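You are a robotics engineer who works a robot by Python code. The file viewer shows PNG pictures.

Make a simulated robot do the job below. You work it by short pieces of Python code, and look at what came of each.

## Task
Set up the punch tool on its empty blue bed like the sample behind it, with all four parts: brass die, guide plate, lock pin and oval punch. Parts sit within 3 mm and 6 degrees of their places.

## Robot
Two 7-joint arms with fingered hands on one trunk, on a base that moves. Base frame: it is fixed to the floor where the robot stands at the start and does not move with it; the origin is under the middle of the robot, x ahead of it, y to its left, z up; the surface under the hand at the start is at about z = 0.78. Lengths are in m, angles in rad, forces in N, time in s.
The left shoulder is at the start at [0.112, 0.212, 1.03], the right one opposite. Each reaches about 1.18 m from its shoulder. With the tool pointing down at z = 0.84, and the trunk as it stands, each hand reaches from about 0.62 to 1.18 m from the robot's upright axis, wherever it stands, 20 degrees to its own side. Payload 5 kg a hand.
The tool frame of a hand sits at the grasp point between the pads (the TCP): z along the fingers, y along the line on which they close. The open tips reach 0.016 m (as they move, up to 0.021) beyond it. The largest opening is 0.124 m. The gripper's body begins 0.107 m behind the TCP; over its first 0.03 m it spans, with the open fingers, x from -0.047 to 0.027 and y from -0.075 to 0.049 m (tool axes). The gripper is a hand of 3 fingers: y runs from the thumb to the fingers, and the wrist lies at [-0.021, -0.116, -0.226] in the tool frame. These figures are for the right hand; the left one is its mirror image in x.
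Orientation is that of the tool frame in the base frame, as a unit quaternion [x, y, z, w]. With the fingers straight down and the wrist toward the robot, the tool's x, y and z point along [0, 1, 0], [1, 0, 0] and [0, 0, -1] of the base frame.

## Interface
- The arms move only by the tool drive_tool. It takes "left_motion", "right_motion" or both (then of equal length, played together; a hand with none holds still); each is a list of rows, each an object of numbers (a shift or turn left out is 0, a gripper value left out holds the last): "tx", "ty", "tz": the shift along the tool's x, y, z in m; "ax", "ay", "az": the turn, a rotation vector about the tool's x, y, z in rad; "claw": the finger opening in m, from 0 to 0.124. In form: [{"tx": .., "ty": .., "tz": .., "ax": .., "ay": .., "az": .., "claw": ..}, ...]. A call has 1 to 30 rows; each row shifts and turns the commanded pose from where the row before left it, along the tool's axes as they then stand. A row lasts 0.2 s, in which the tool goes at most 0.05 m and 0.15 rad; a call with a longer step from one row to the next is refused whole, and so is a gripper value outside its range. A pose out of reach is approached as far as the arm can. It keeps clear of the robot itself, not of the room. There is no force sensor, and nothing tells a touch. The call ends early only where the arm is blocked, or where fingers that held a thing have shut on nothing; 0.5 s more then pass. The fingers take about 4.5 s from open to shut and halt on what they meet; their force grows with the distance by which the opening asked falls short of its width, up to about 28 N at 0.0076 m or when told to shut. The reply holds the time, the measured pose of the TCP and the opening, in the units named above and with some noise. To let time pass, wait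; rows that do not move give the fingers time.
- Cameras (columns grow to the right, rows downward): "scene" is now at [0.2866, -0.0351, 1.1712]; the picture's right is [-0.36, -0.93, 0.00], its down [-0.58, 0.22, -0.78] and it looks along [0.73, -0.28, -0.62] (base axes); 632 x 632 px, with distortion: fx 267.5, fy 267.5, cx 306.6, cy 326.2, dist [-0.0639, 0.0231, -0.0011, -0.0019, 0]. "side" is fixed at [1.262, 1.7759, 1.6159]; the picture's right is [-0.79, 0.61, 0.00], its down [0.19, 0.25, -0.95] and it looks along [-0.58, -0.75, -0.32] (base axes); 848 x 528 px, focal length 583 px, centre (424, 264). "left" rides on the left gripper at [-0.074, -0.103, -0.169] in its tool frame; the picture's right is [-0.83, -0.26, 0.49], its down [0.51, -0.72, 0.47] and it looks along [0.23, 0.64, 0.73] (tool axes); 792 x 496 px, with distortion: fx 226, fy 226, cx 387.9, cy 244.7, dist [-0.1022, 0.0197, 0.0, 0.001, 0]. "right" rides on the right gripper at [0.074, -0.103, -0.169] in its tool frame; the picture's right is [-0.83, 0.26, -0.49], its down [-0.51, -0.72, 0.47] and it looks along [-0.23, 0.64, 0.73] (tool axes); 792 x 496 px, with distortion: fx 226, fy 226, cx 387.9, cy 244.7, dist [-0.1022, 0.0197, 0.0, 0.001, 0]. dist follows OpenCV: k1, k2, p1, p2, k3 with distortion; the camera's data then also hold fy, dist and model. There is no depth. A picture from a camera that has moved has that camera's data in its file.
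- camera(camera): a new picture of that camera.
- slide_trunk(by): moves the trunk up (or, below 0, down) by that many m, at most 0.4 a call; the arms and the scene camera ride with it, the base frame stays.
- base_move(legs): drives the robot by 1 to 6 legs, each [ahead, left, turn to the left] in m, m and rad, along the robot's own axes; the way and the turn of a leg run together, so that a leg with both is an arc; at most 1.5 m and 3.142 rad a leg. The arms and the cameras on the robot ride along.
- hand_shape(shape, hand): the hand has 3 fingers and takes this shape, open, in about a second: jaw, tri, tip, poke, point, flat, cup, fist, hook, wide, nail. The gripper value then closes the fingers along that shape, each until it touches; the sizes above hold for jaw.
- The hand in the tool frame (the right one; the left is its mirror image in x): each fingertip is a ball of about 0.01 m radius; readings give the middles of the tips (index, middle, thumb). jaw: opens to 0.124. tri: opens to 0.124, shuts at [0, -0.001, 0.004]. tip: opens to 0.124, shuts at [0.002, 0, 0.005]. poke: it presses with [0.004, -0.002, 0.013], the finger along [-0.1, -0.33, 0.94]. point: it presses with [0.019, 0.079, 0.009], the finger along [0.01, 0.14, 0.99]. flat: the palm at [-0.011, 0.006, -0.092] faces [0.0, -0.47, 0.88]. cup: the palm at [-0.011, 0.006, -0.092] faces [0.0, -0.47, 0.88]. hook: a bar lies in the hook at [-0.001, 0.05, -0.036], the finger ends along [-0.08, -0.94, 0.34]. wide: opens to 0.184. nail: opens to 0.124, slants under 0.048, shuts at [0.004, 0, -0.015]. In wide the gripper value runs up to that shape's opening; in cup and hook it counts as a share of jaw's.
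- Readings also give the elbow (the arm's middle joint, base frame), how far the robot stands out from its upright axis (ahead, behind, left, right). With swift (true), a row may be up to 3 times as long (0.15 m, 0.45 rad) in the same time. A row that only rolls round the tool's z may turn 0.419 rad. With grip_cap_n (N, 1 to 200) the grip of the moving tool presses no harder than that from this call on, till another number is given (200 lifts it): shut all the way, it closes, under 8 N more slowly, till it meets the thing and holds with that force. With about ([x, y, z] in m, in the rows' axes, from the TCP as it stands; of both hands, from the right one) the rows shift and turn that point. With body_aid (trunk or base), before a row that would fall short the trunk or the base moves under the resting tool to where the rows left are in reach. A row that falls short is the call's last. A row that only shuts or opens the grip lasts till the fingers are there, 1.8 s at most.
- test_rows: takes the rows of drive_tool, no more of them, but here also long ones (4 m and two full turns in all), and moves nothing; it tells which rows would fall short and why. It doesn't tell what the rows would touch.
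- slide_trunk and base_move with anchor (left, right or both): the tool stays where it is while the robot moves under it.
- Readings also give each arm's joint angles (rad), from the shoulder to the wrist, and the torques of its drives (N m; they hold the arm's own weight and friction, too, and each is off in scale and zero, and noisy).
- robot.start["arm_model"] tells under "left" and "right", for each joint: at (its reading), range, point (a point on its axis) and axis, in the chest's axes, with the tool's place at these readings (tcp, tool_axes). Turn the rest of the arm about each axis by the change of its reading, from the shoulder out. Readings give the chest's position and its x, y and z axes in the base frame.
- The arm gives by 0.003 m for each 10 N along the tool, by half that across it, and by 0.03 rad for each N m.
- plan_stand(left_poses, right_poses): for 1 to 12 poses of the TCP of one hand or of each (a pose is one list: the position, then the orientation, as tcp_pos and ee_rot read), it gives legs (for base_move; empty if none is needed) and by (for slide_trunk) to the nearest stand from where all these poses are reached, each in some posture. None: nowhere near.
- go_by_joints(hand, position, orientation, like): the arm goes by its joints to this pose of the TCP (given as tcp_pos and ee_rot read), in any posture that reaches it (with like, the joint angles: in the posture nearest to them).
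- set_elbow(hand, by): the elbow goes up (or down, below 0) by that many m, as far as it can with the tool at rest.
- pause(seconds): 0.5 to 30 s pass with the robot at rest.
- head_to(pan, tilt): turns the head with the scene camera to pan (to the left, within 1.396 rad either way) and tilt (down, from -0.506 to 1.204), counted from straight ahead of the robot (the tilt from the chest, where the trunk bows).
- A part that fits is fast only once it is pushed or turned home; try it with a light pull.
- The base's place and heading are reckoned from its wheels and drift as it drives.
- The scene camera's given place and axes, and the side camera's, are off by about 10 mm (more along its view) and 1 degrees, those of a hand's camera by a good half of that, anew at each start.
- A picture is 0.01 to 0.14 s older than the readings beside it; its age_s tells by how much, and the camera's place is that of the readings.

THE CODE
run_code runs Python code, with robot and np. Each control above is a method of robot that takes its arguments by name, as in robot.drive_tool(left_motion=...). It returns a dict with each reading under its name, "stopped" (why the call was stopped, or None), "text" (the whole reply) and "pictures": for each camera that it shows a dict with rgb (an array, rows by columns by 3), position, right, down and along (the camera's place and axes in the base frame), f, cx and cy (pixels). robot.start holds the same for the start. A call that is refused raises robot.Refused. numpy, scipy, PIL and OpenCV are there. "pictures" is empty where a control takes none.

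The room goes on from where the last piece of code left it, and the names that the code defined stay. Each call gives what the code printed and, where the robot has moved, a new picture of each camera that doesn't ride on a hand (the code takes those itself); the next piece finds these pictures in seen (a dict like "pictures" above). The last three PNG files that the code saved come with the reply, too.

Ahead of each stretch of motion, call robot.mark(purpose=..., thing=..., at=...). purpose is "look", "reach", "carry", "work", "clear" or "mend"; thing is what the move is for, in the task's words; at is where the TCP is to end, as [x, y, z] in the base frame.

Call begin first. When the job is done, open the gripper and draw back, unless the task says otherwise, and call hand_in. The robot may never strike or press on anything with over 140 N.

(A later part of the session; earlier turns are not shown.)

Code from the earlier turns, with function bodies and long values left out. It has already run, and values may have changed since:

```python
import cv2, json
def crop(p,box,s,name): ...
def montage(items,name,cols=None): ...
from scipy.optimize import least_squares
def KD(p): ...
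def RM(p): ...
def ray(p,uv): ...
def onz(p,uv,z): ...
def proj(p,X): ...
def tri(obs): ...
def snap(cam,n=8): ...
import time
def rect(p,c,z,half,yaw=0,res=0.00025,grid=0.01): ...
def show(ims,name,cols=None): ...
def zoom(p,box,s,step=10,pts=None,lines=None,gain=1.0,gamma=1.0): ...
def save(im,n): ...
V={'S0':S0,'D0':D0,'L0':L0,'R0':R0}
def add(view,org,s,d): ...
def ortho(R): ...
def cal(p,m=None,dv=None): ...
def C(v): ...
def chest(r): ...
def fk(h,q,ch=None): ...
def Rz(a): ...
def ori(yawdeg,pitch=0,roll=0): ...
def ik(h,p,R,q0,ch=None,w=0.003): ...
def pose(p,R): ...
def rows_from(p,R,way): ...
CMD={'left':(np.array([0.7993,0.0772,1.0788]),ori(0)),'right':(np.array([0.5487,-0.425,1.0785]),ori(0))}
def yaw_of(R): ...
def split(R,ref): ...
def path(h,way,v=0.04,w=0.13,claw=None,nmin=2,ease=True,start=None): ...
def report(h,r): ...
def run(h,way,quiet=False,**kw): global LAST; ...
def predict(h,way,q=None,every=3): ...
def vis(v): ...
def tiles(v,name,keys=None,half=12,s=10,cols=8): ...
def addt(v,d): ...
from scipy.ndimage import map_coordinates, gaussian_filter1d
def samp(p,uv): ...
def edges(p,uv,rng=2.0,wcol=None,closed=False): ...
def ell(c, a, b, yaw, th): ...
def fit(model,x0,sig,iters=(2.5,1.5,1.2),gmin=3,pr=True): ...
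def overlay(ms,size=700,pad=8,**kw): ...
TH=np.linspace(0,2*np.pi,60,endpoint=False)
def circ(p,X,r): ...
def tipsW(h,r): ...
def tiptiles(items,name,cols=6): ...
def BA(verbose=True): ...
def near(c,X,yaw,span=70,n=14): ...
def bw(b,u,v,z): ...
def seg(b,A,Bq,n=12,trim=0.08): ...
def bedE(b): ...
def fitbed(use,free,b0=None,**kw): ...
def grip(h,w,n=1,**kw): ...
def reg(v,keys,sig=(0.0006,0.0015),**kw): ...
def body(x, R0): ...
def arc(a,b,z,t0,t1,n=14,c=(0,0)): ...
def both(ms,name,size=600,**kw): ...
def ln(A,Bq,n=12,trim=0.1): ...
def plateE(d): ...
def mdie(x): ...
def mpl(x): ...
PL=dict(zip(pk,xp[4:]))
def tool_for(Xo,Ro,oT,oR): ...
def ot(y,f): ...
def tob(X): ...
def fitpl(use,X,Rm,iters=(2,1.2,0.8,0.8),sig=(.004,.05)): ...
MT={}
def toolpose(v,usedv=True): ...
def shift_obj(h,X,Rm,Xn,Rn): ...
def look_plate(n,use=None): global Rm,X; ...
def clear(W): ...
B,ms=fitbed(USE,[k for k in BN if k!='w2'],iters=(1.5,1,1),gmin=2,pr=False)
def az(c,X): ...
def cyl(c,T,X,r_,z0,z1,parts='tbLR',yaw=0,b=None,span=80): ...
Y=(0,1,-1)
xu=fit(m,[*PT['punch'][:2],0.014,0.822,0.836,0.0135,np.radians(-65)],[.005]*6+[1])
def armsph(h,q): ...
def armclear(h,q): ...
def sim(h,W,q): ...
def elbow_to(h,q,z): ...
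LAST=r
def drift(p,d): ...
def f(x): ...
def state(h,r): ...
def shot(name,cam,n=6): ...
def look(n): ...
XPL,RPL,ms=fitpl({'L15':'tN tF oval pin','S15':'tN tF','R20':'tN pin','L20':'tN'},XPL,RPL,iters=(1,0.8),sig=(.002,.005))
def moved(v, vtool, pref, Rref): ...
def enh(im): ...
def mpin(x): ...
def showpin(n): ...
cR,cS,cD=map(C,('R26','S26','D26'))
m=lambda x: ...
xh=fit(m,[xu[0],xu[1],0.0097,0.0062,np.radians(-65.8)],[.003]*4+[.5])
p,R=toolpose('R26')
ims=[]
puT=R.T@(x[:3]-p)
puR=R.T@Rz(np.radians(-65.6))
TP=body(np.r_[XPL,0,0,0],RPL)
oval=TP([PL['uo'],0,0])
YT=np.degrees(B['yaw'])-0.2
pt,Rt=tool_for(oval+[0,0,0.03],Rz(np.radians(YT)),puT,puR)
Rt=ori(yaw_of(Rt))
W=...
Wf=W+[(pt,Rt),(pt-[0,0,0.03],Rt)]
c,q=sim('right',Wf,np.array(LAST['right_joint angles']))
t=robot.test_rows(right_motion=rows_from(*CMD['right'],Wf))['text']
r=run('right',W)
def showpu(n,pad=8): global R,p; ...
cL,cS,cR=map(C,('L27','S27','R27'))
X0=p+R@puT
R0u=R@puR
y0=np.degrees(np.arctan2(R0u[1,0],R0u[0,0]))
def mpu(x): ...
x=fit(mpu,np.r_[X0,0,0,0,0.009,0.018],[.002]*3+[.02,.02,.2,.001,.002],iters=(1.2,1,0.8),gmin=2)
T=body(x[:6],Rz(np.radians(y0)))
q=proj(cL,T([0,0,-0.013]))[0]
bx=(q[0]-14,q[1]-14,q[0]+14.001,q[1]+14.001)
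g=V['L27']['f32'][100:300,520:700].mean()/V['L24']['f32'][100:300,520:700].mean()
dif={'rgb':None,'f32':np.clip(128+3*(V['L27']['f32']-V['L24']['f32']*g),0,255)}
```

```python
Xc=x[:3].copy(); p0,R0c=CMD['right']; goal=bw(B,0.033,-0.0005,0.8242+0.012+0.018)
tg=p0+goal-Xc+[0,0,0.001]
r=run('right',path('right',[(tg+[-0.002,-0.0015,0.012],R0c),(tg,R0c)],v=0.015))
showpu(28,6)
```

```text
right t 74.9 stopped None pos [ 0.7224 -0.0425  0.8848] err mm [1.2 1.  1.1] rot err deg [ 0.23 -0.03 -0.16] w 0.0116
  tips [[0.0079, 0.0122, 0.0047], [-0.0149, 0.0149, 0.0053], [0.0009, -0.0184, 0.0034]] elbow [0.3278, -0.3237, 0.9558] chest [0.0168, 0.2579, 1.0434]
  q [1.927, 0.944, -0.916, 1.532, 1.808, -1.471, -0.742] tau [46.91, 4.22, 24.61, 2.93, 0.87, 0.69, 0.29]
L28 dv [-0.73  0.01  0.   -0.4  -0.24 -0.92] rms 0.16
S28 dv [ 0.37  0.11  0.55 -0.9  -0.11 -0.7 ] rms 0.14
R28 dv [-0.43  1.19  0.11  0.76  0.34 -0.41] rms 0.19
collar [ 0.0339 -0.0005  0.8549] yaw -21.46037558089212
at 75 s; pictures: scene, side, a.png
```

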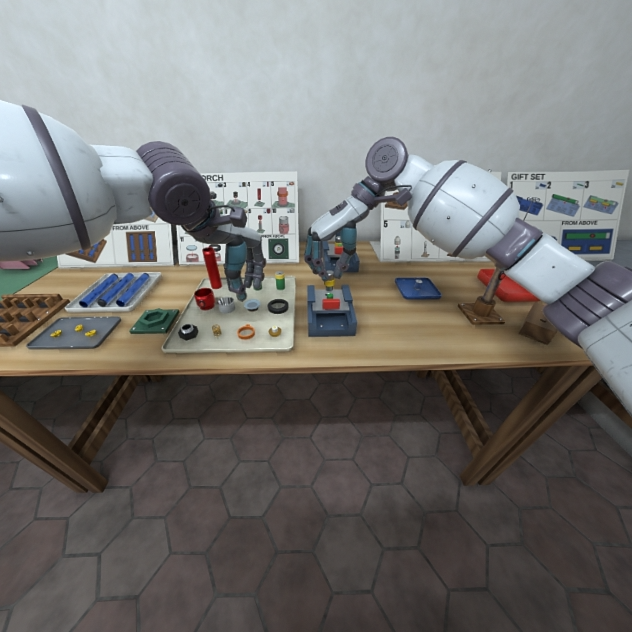

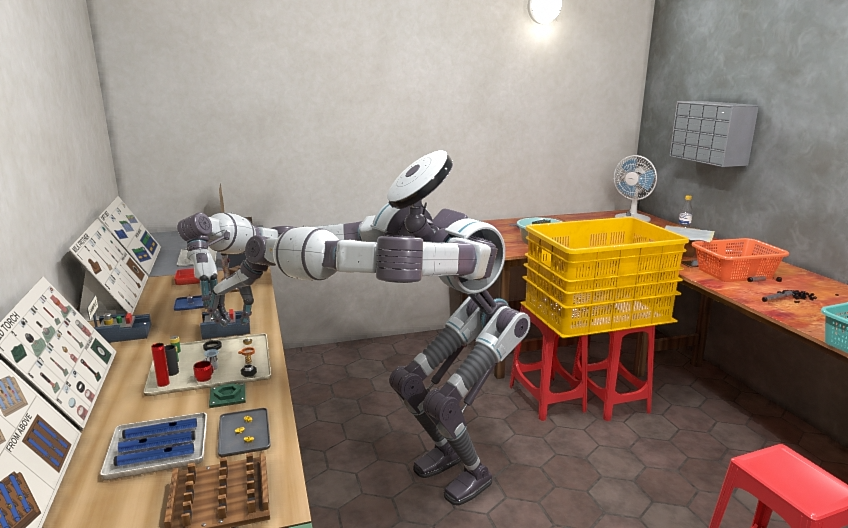

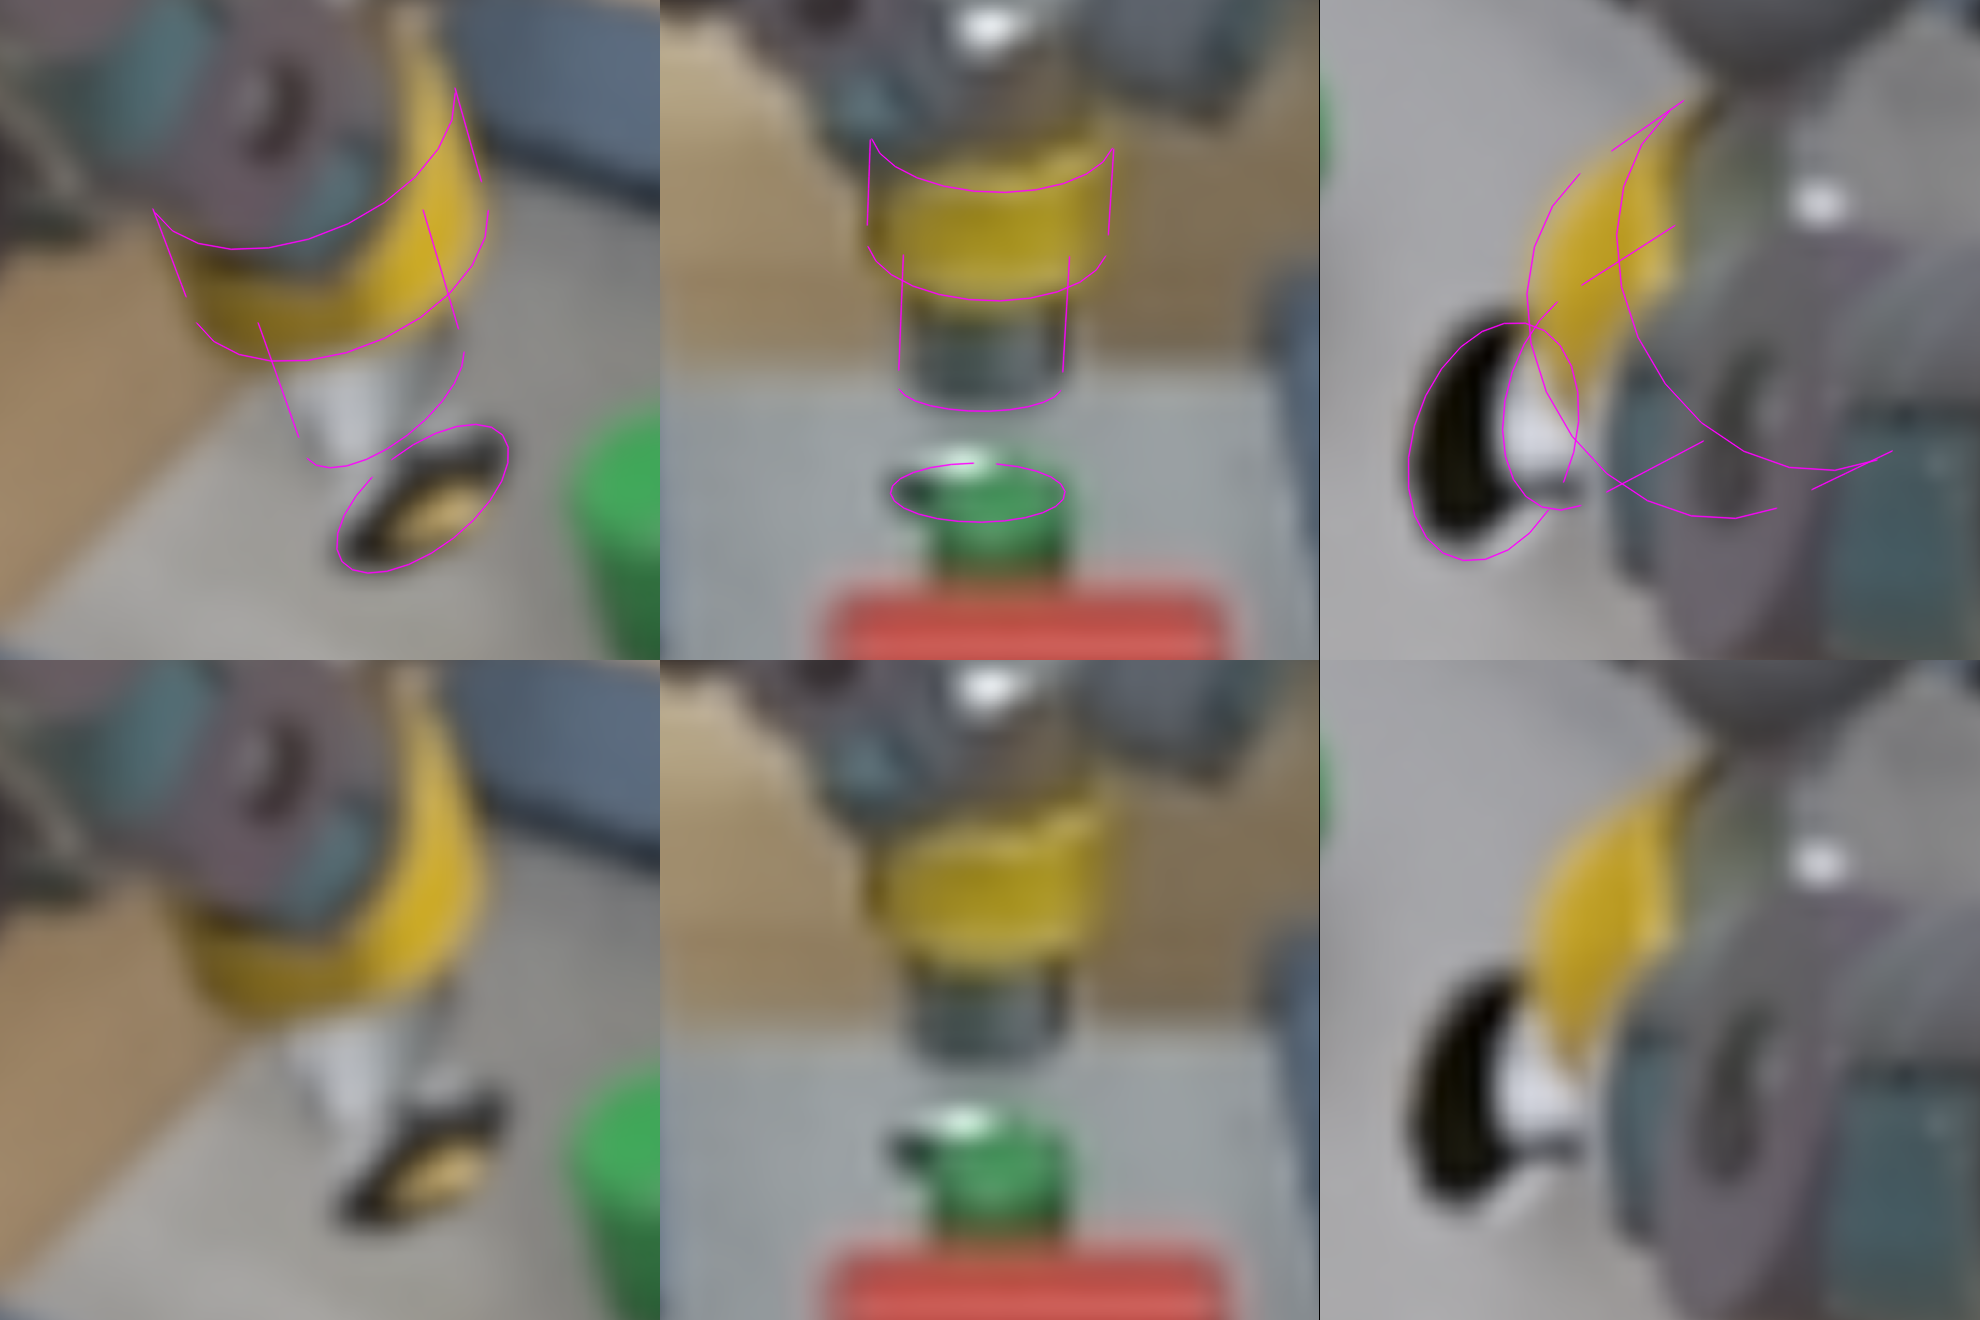

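```python
from scipy.spatial import ConvexHull
from scipy.ndimage import gaussian_filter
p,R=toolpose('R28'); X0=p+R@(puT+[0,0,0.0005]); R0u=R@puR; SS=4
LU=np.array([.299,.587,.114])
def sd(c,Q,G_):
    e=ConvexHull(proj(c,Q)).equations; return (G_@e[:,:2].T+e[:,2]).max(-1)
VW=[]
for v,vt,bg in (('L27','R27','L24'),('L28','R28','L24'),('S27','R27','S24'),('S28','R28','S24'),('R27','R27',None),('R28','R28',None)):
    c=moved(v,vt,p,R); q=np.round(proj(c,X0+[0,0,-0.008])[0]).astype(int); h=12 if v[0]=='S' else 22
    a=(np.arange((2*h+1)*SS)+.5)/SS-.5-h; G_=np.stack(np.meshgrid(q[0]+a,q[1]+a),-1)
    sl=np.s_[q[1]-h:q[1]+h+1,q[0]-h:q[0]+h+1]
    d=dict(v=v,c=c,G=G_,I=V[v]['f32'][sl]@LU,rays=ray(c,G_.reshape(-1,2)).reshape(*G_.shape[:2],3),bg=None if bg is None else V[bg]['f32'][sl]@LU,h=h,q=q)
    P_=np.stack(np.meshgrid(np.arange(-h,h+1)+q[0],np.arange(-h,h+1)+q[1]),-1).astype(float); d['P']=P_
    T=body(np.r_[X0,0,0,0],R0u)
    ds=sd(c,T(np.r_[arc(.009,.0055,0,0,350,36),arc(.009,.0055,-.018,0,350,36)]),P_); dc=sd(c,T(arc(.013,.013,0,0,350,36)),P_); du=sd(c,T(np.r_[arc(.016,.016,0.009,0,350,36),arc(.025,.025,0.03,0,350,36)]),P_)
    if v[0]=='R':
        d['M']=((ds<2.5)|(dc<3))&(np.hypot(P_[...,0]-386,P_[...,1]-312)>14.5)&(P_[...,0]<376)
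        d['hole']=proj(C(v),TP(arc(.0097,.006,0,0,350,36,(PL['uo'],0))))
    else: d['M']=((ds<2.5)|(dc<2.5))&(du>0)
    VW.append(d)
def blur(A,sg,k):
    n=A.shape[-1]//SS; A=gaussian_filter(A,(0,sg*SS,sg*SS),mode='nearest').reshape(len(A),n,SS,n,SS).mean((2,4))
    return A+k*(A-gaussian_filter(A,(0,1.2,1.2),mode='nearest'))
def rend(x,j,gam,ret=False):
    d=VW[j]; c=d['c']; T=body(np.r_[X0+x[:3]*1e-3,np.radians(x[3:6])],R0u); a,b,Ln,ch=x[6]*1e-3,(x[6]-x[7])*1e-3,x[8]*1e-3,abs(x[9])*1e-3; rc=x[10]*1e-3
    ci='LSR'.index(d['v'][0]); sg,k=x[11+2*ci],x[12+2*ci]; off=x[17+2*j:19+2*j]; G_=d['G']-(off if ci<2 else 0)
    As=np.clip(.5-sd(c,T(np.r_[arc(a,b,0,0,352.5,48),arc(a,b,-Ln+ch,0,352.5,48),arc(a-ch,b-ch,-Ln,0,352.5,48)]),G_)*SS,0,1)
    Ac=np.clip(.5-sd(c,T(np.r_[arc(rc-.0007,rc-.0007,0,0,352.5,48),arc(rc,rc,0.0007,0,352.5,48),arc(rc,rc,.013,0,352.5,48)]),G_)*SS,0,1); As=As*(1-Ac); Ab=1-As-Ac
    o=T([0,0,0]); ax=T([0,0,1])-o; n=np.cross(d['rays'],ax); n/=np.linalg.norm(n,axis=-1,keepdims=True); s=n@(o-c['position'])*1e3
    st=3 if ci==1 else 1.8
    hat=lambda s,kn:[np.interp(s,kn,np.eye(len(kn))[i]) for i in range(len(kn))]
    k1=np.arange(-9,9.1,st); k2=np.arange(-13,13.1,5.2)
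    L=[As*b_ for b_ in hat(s,k1)]+[Ac*b_ for b_ in hat(s,k2)]
    if ci==2:
        e=ConvexHull(d['hole']+off).equations; Ah=np.clip(.5-(d['G']@e[:,:2].T+e[:,2]).max(-1)*SS,0,1); L+=[Ab*Ah,Ab*(1-Ah)]
    else: L+=[Ab]
    Bm=blur(np.array(L),sg,k); u=(d['P']-d['q'])/d['h']; base=Bm[-1]*(1 if ci==2 else (d['bg']/128)**gam)
    Bm=np.concatenate([Bm[:-1],[base,base*u[...,0],base*u[...,1],base*u[...,0]**2,base*u[...,1]**2,base*u[...,0]*u[...,1]]])
    I=(d['I']/128)**gam; w=(128/gam*np.maximum(d['I']/128,0.5)**(1-gam))[d['M']]
    A=Bm[:,d['M']].T*w[:,None]; n1=len(k1); Dm=np.diff(np.eye(len(Bm)),axis=0)[[i for i in range(n1+len(k2)-1) if i!=n1-1]]*8
    co=np.linalg.lstsq(np.r_[A,Dm],np.r_[I[d['M']]*w,np.zeros(len(Dm))],rcond=None)[0]
    if ret: return 128*np.clip(np.tensordot(co,Bm,1),0,9)**(1/gam)
    return np.r_[A@co-I[d['M']]*w,Dm@co]
xi=np.r_[0,0,0,0,0,0,9,3.5,18.5,1,13,.8,.3,.6,.3,.8,.3,np.zeros(12)]; sg0=np.r_[1.5,1.5,1.5,1.5,1.5,20,.5,.3,1.5,.7,.4,[.3,.4]*3,[.3]*8,[1]*4]
def solve(gam,js=range(6),x1=None):
    f=lambda x:np.r_[np.concatenate([rend(x,j,gam) for j in js])/4,(x-xi)/sg0]
    x=xi.copy() if x1 is None else x1.copy()
    for it in range(5):
        r0=f(x); J=np.array([(f(x+np.eye(len(x))[i]*sg0[i]*.03)-r0)/(sg0[i]*.03) for i in range(len(x))]).T
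        w=1/np.sqrt(np.maximum(1,np.abs(r0))); x=x-0.85*np.linalg.lstsq(J*w[:,None],r0*w,rcond=None)[0]
    print(gam,list(js),'pos',x[:3].round(2),'rot',x[3:6].round(2),'shape',x[6:11].round(2),'psf',x[11:17].round(2),'sd',np.sqrt(np.diag(np.linalg.inv(J.T@J)))[3:6].round(2),'rms',(4*np.sqrt(np.mean(f(x)**2))).round(2)); return x
t=time.time(); xa=solve(1.0); xb=solve(2.2,x1=xa); print(time.time()-t)
g8=lambda A,M:cv2.resize(np.repeat((np.clip(A,0,255)*(0.4+0.6*M))[...,None],3,2).astype(np.uint8),(300,300),interpolation=cv2.INTER_NEAREST)
show([g8(d['I'],d['M']) for d in VW]+[g8(rend(xb,j,2.2,True),d['M']) for j,d in enumerate(VW)]+[g8(128+6*(d['I']-rend(xb,j,2.2,True))*d['M'],d['M']) for j,d in enumerate(VW)],'a.png',6)
```

```text
1.0 [0, 1, 2, 3, 4, 5] pos [-0.02  0.12 -0.54] rot [ -1.07  -0.83 -12.31] shape [ 9.13  3.08 18.9   2.68 12.93] psf [ 0.94  0.53  0.29  0.14  0.73 -0.29] sd [0.25 0.32 0.98] rms 5.3
2.2 [0, 1, 2, 3, 4, 5] pos [ 0.67  0.1  -1.08] rot [-0.28  0.32 -7.94] shape [ 9.4   3.19 20.01  4.46 13.23] psf [ 0.96  0.69  0.21 -0.03  0.54 -0.18] sd [0.23 0.3  0.85] rms 5.24
39.5633647441864
at 75 s; pictures: a.png
```

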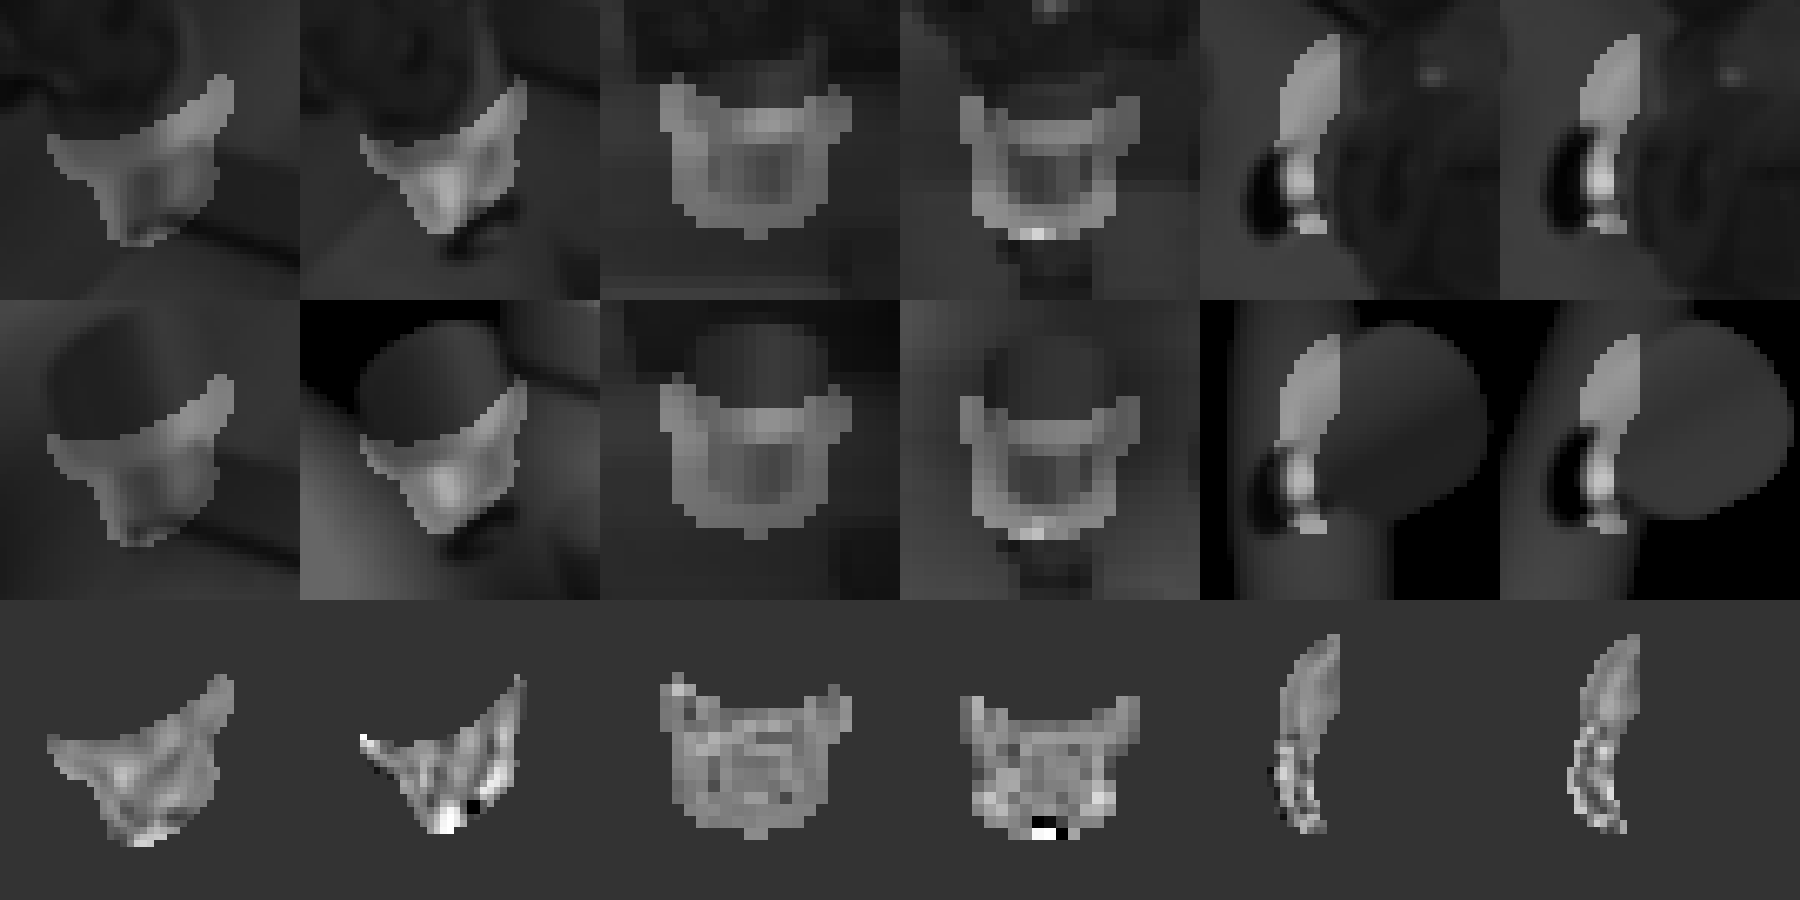

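```python
for d,bg in zip(VW[:4],('L24','L24','S24','S24')):
    full=V[bg]['f32']@LU; I=V[d['v']]['f32']@LU; c=C(d['v'])
    pts=np.round(proj(c,np.concatenate([bedE(B)[k] for k in 'topNR topNL topFL topIL'.split()]+[bedE(B)['topIR'][:6],TP(plateE(PL)['hF']),TP(plateE(PL)['hL'])]))).astype(int)
    M=np.zeros(I.shape,np.uint8); M[pts[:,1],pts[:,0]]=1; yy,xx=np.nonzero(cv2.dilate(M,np.ones((5,5))))
    hp=lambda A:np.log(A+5)-gaussian_filter(np.log(A+5),2); H0,H1=hp(full),hp(I)
    s=least_squares(lambda o:map_coordinates(H0,[yy+o[1],xx+o[0]],order=3)*o[2]-H1[yy,xx],[0,0,1],loss='soft_l1',f_scale=0.02); print(d['v'],s.x)
    d['bg']=map_coordinates(full,[d['P'][...,1]+s.x[1],d['P'][...,0]+s.x[0]],order=3)
    if d['v'][1:]=='28': d['M']&=sd(c,TP(arc(.0115,.008,0,0,350,36,(PL['uo'],0))),d['P'])>(0.8 if d['v'][0]=='S' else 0)
t=time.time()
for gam in (1.0,2.2):
    for js in ([0],[1],[2,3],[4,5],range(6)): xb=solve(gam,js)
print(time.time()-t)
show([g8(d['I'],d['M']) for d in VW]+[g8(rend(xb,j,2.2,True),d['M']) for j,d in enumerate(VW)]+[g8(128+6*(d['I']-rend(xb,j,2.2,True))*d['M'],d['M']) for j,d in enumerate(VW)],'a.png',6)
```

```text
L27 [-0.1406  0.1702  0.956 ]
L28 [-0.0849  0.041   0.9172]
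S27 [-0.0127 -0.2915  0.9577]
S28 [-0.0075 -0.1464  0.9214]
1.0 [0] pos [ 1.04  0.81 -0.26] rot [  0.55  -3.29 -29.42] shape [ 9.32  3.35 18.05  1.55 12.83] psf [0.85 0.41 0.6  0.3  0.8  0.3 ] sd [1.08 0.99 4.26] rms 3.14
1.0 [1] pos [-1.63  0.37 -0.45] rot [ 1.51 -0.    8.26] shape [ 9.39  3.66 16.83  1.53 12.86] psf [0.98 0.63 0.6  0.3  0.8  0.3 ] sd [1.07 0.76 5.76] rms 3.48
1.0 [2, 3] pos [-0.77  0.38 -0.1 ] rot [-1.4   1.29 -7.94] shape [ 8.61  3.36 18.7   2.45 13.15] psf [0.8  0.3  0.39 0.4  0.8  0.3 ] sd [0.69 1.13 3.28] rms 3.18
1.0 [4, 5] pos [ 0.36 -0.13  0.17] rot [  0.79   1.46 -10.68] shape [ 9.35  3.46 18.59  1.86 13.51] psf [ 0.8   0.3   0.6   0.3   0.71 -0.33] sd [0.75 1.03 2.16] rms 4.51
1.0 [0, 1, 2, 3, 4, 5] pos [ 0.02  0.11 -0.74] rot [ -1.47  -0.62 -11.61] shape [ 8.83  2.84 18.81  2.38 12.91] psf [ 0.94  0.53  0.38  0.36  0.73 -0.28] sd [0.26 0.35 1.08] rms 4.04
2.2 [0] pos [ 0.73  1.01 -0.02] rot [  0.47  -2.79 -31.5 ] shape [ 9.2   3.35 17.83  1.36 12.94] psf [0.86 0.43 0.6  0.3  0.8  0.3 ] sd [1.05 0.98 3.84] rms 2.99
2.2 [1] pos [-0.73  0.08 -1.06] rot [0.35 0.   5.26] shape [ 9.46  3.67 17.17  1.64 12.8 ] psf [1.   0.78 0.6  0.3  0.8  0.3 ] sd [1.11 0.77 4.75] rms 3.64
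2.2 [2, 3] pos [-0.77  0.4   0.53] rot [-1.49  1.13 -7.46] shape [ 8.77  3.38 19.37  2.56 13.28] psf [0.8  0.3  0.35 0.17 0.8  0.3 ] sd [0.7  1.13 3.18] rms 3.17
2.2 [4, 5] pos [ 2.54  0.81 -2.41] rot [ 2.12 -0.07 -7.48] shape [ 9.6   3.15 19.62  1.68 14.23] psf [ 0.8   0.3   0.6   0.3   0.6  -0.13] sd [0.7  1.03 2.58] rms 4.41
2.2 [0, 1, 2, 3, 4, 5] pos [ 0.61  0.06 -1.01] rot [-0.55  0.67 -4.54] shape [ 9.02  3.   19.46  3.4  13.2 ] psf [ 0.98  0.73  0.3   0.12  0.62 -0.11] sd [0.23 0.32 0.95] rms 3.95
91.13721179962158
at 75 s; pictures: a.png
```

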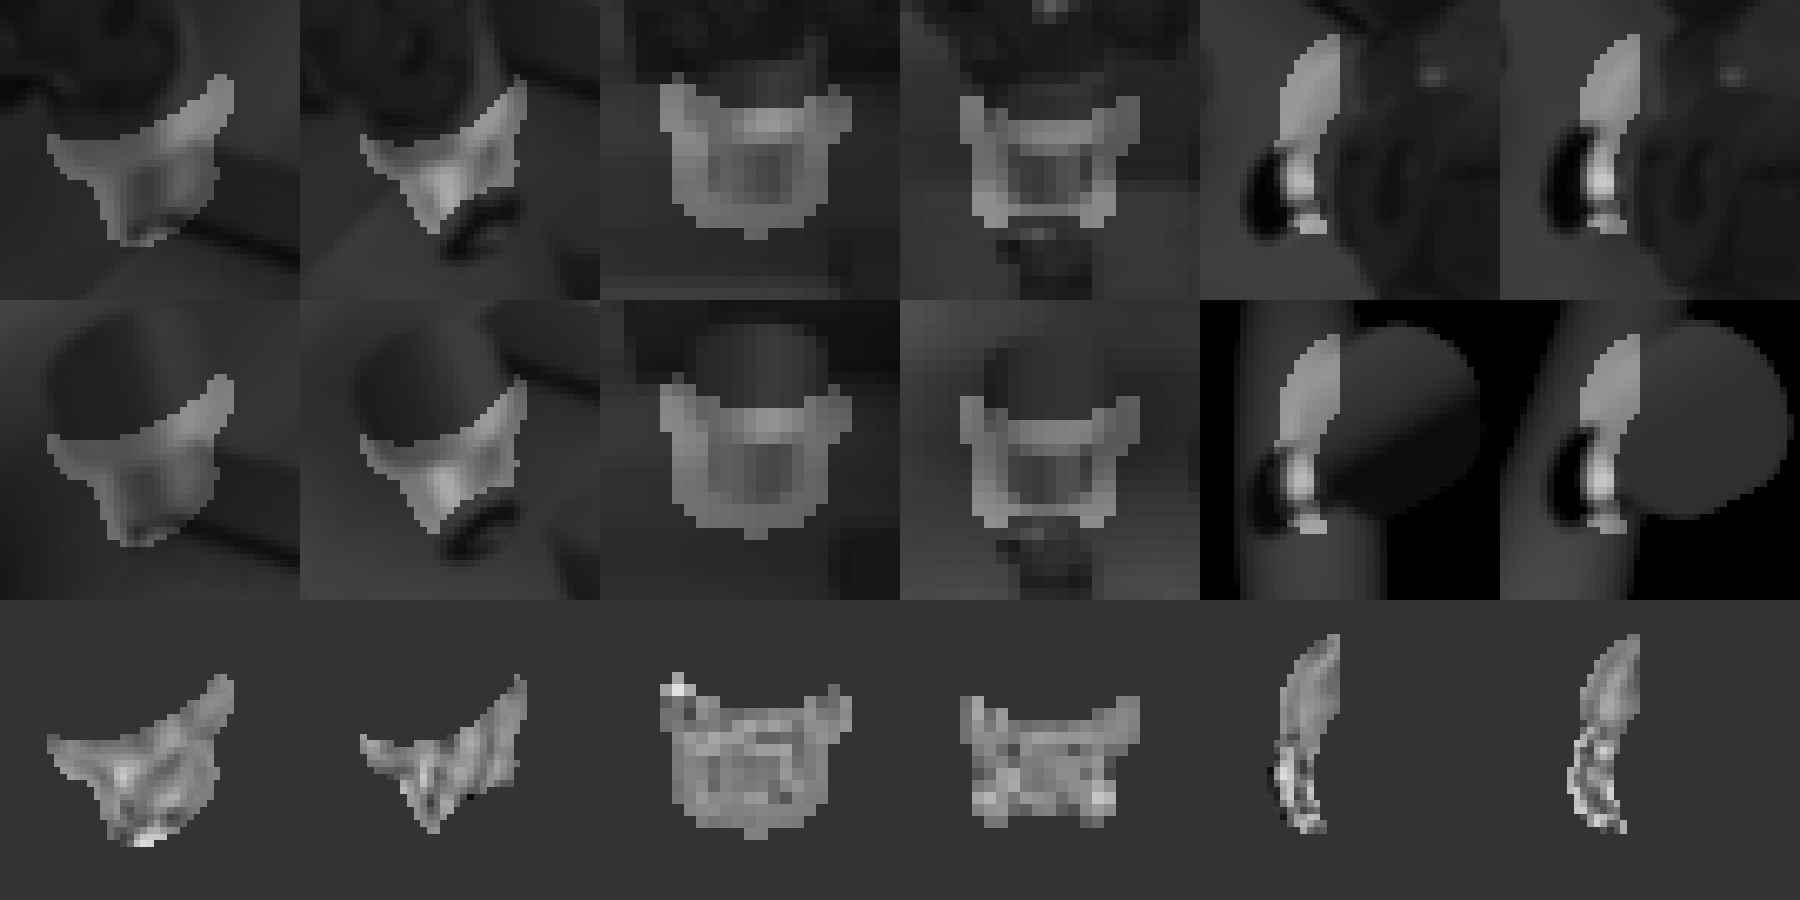

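```python
from PIL import Image
a=np.vstack([V['L28']['rgb'],V['R28']['rgb']])
Image.fromarray(a.astype(np.uint8)).resize((1188,1488)).save('a.png')
Image.fromarray(V['S28']['rgb'].astype(np.uint8)).resize((1264,1264)).save('b.png')
p,R=toolpose('R28'); Xc=p+R@puT
ims=[]
for k in 'LSR':
    c=C(k+'28'); u=proj(c,Xc)[0]
    ims.append(zoom(c,(u[0]-25,u[1]-25,u[0]+25,u[1]+35),12,gamma=0.8))
hh=min(i.shape[0] for i in ims)
Image.fromarray(np.hstack([i[:hh] for i in ims])).save('c.png')
```

```text
at 75 s; pictures: a.png, b.png, c.png
```

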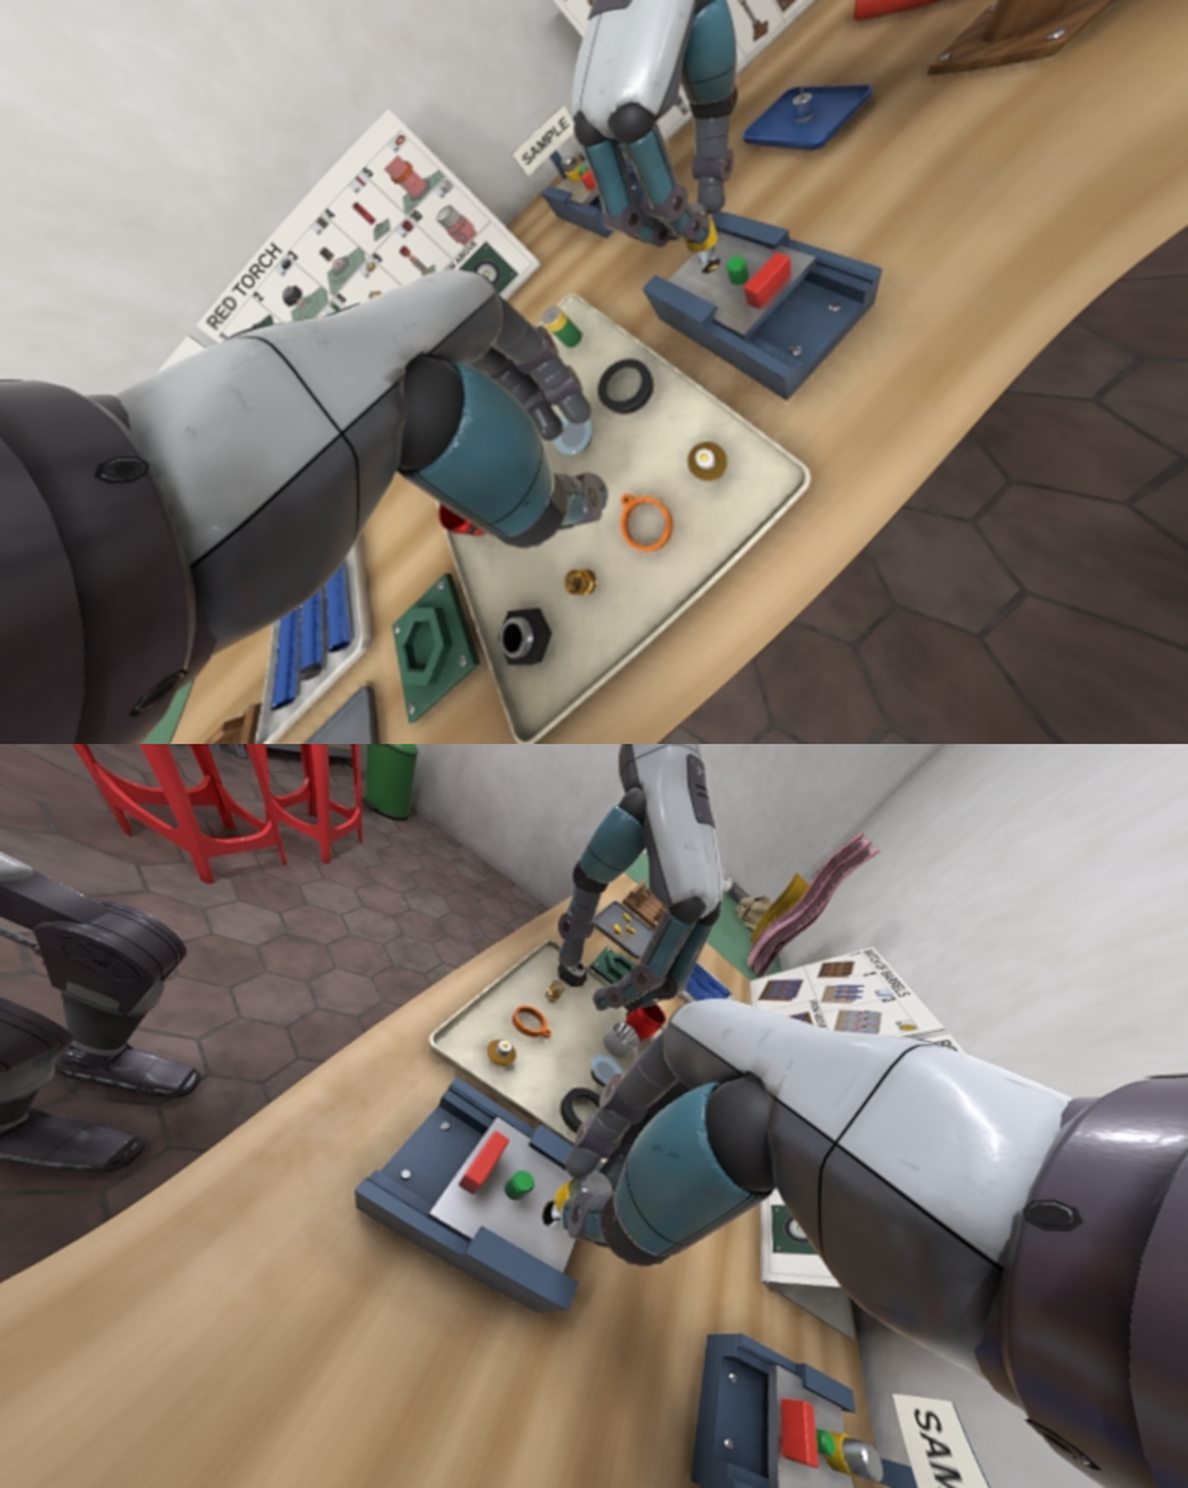

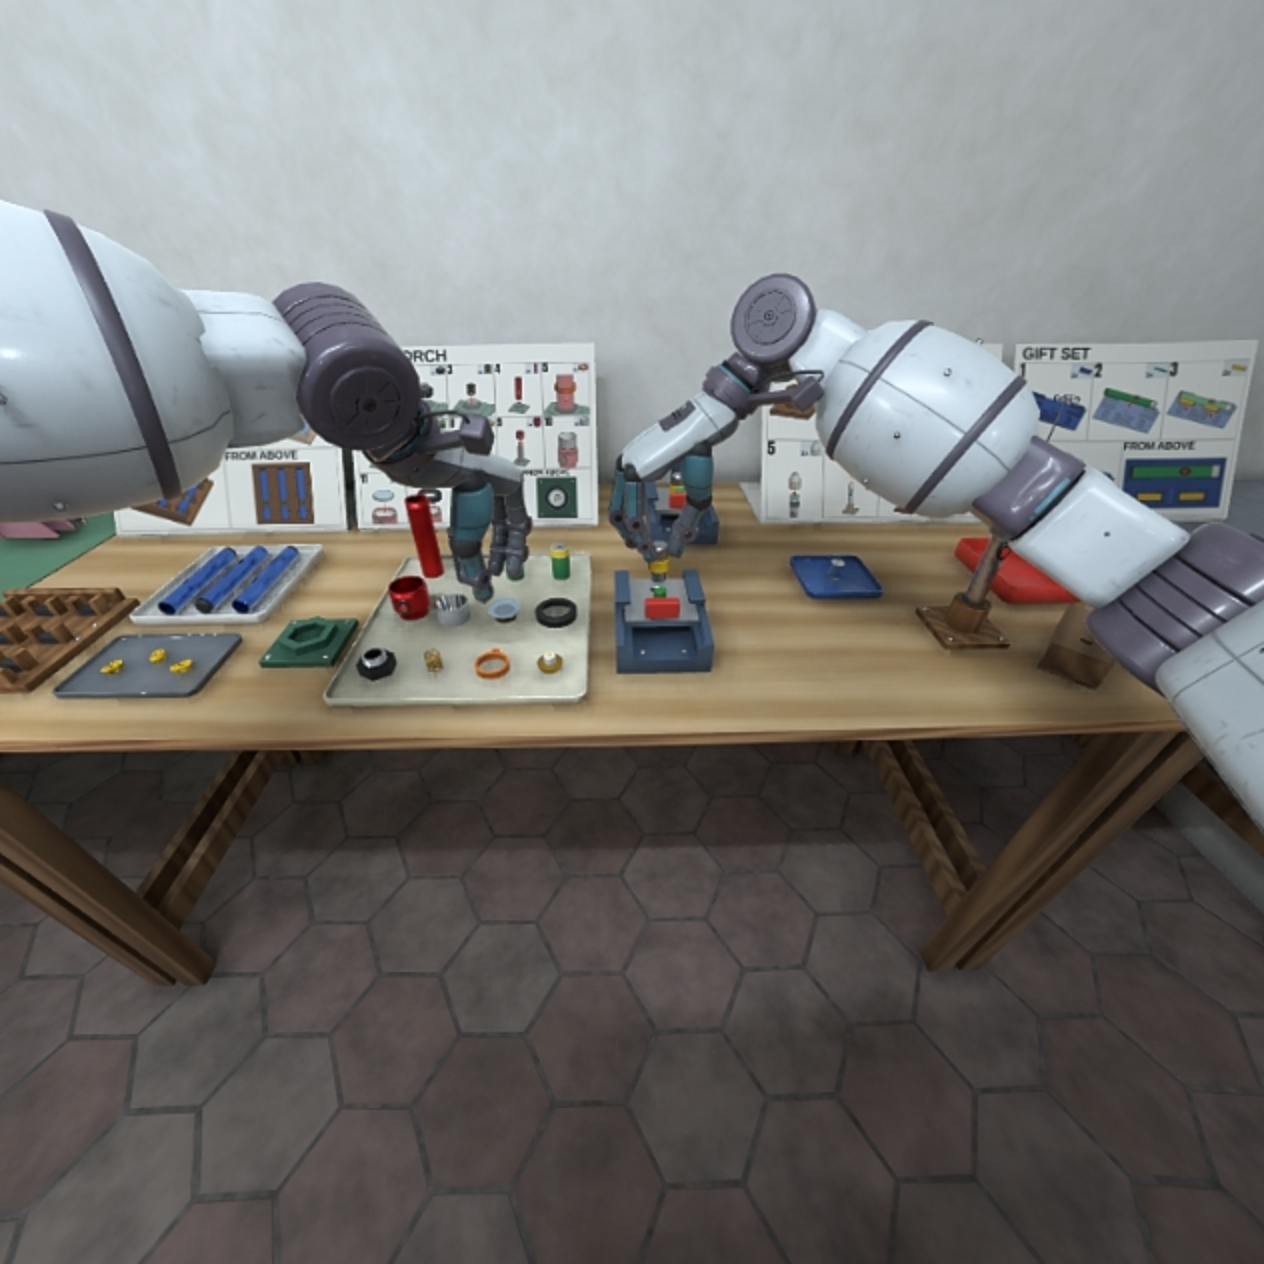

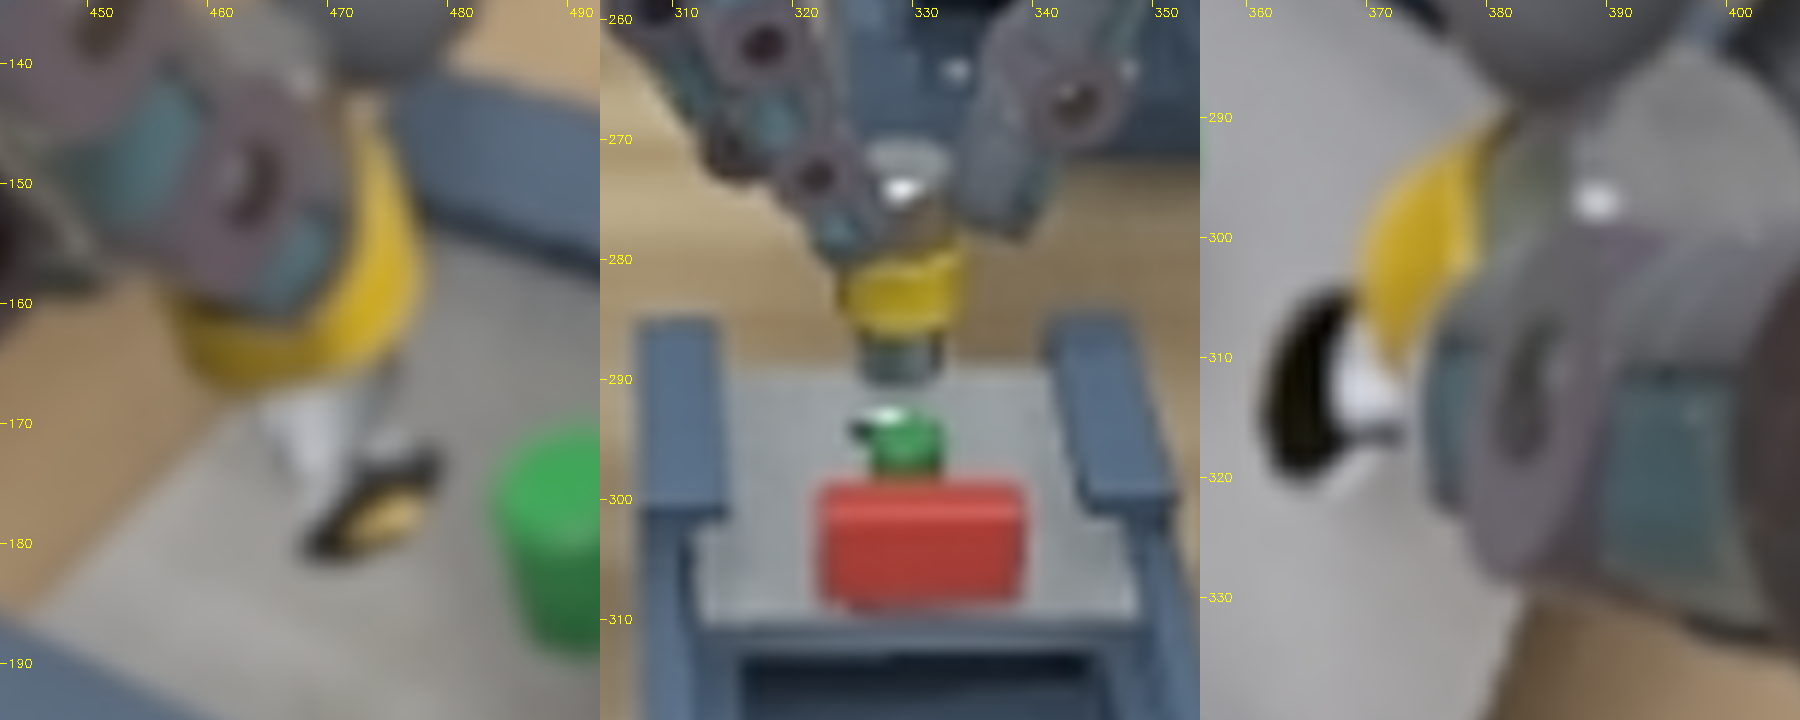

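```python
print({k:v for k,v in LAST.items() if k not in('pictures','text')})
c=C('L28')
ims=[zoom(c,b,8) for b in [(720,130,790,200),(640,0,710,70),(490,200,560,270)]]
save(np.hstack(ims),'a.png')
print(MT['left'], PL)
```

```text
{'stopped': None, 'time_s': 74.9, 'left_tcp_pos': [0.7178, 0.1545, 0.8903], 'left_ee_rot': [0.907, 0.422, 0.001, 0.0], 'left_gripper_width': 0.0331, 'left_shape': 'jaw', 'left_fingertips': [[-0.0086, 0.0244, 0.0036], [0.0147, 0.026, 0.0047], [0.0008, -0.0269, 0.0036]], 'left_joint angles': [2.56, 0.452, -1.791, 1.719, 1.443, -0.911, 0.675], 'left_joint torques': [32.99, -2.53, 21.28, 0.2, 0.09, 1.41, -0.03], 'left_elbow': [0.4578, 0.6463, 1.1623], 'right_tcp_pos': [0.7226, -0.0444, 0.8848], 'right_ee_rot': [0.139, 0.99, 0.002, 0.0], 'right_gripper_width': 0.0116, 'right_shape': 'jaw', 'right_fingertips': [[0.0079, 0.0122, 0.0047], [-0.0149, 0.0149, 0.0053], [0.0009, -0.0184, 0.0034]], 'right_joint angles': [1.927, 0.944, -0.916, 1.532, 1.808, -1.471, -0.742], 'right_joint torques': [46.91, 4.22, 24.61, 2.93, 0.87, 0.69, 0.29], 'right_elbow': [0.3278, -0.3237, 0.9558], "right joints allow a turn about the tool's z of": [3.665, -2.269], 'trunk travel left (down, up)': [-0.219, 0.344], 'robot x, y, heading': [-0.0787, 0.2562, -0.004], 'stands out': [0.872, 0.303, 0.471, 0.674], 'chest position': [0.0168, 0.2579, 1.0434], 'chest axes': [[0.7778, -0.0002, -0.6285], [0.0002, 1.0, 0.0], [0.6285, -0.0001, 0.7778]], 'head pan, tilt': [-0.367, 0.672]}
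(array([-0.0729, -0.1032, -0.1698]), array([[-0.8311,  0.5055,  0.2319],
       [-0.2607, -0.7225,  0.6403],
       [ 0.4912,  0.4717,  0.7323]])) {'un': np.float64(-0.039612867485535566), 'uf': np.float64(0.05703992213652085), 'w': np.float64(0.04365446234498527), 't': np.float64(0.007592469357274492), 'h0': np.float64(-0.034820904183157544), 'h1': np.float64(-0.022587047008443724), 'hw': np.float64(0.019220248061176327), 'hh': np.float64(0.02067291834409424), 'uo': np.float64(0.0321388532230272), 'a': np.float64(0.009701109829324584), 'b': np.float64(0.006245666838645103), 'rp': np.float64(0.004359535609810398)}
at 75 s; pictures: a.png
```

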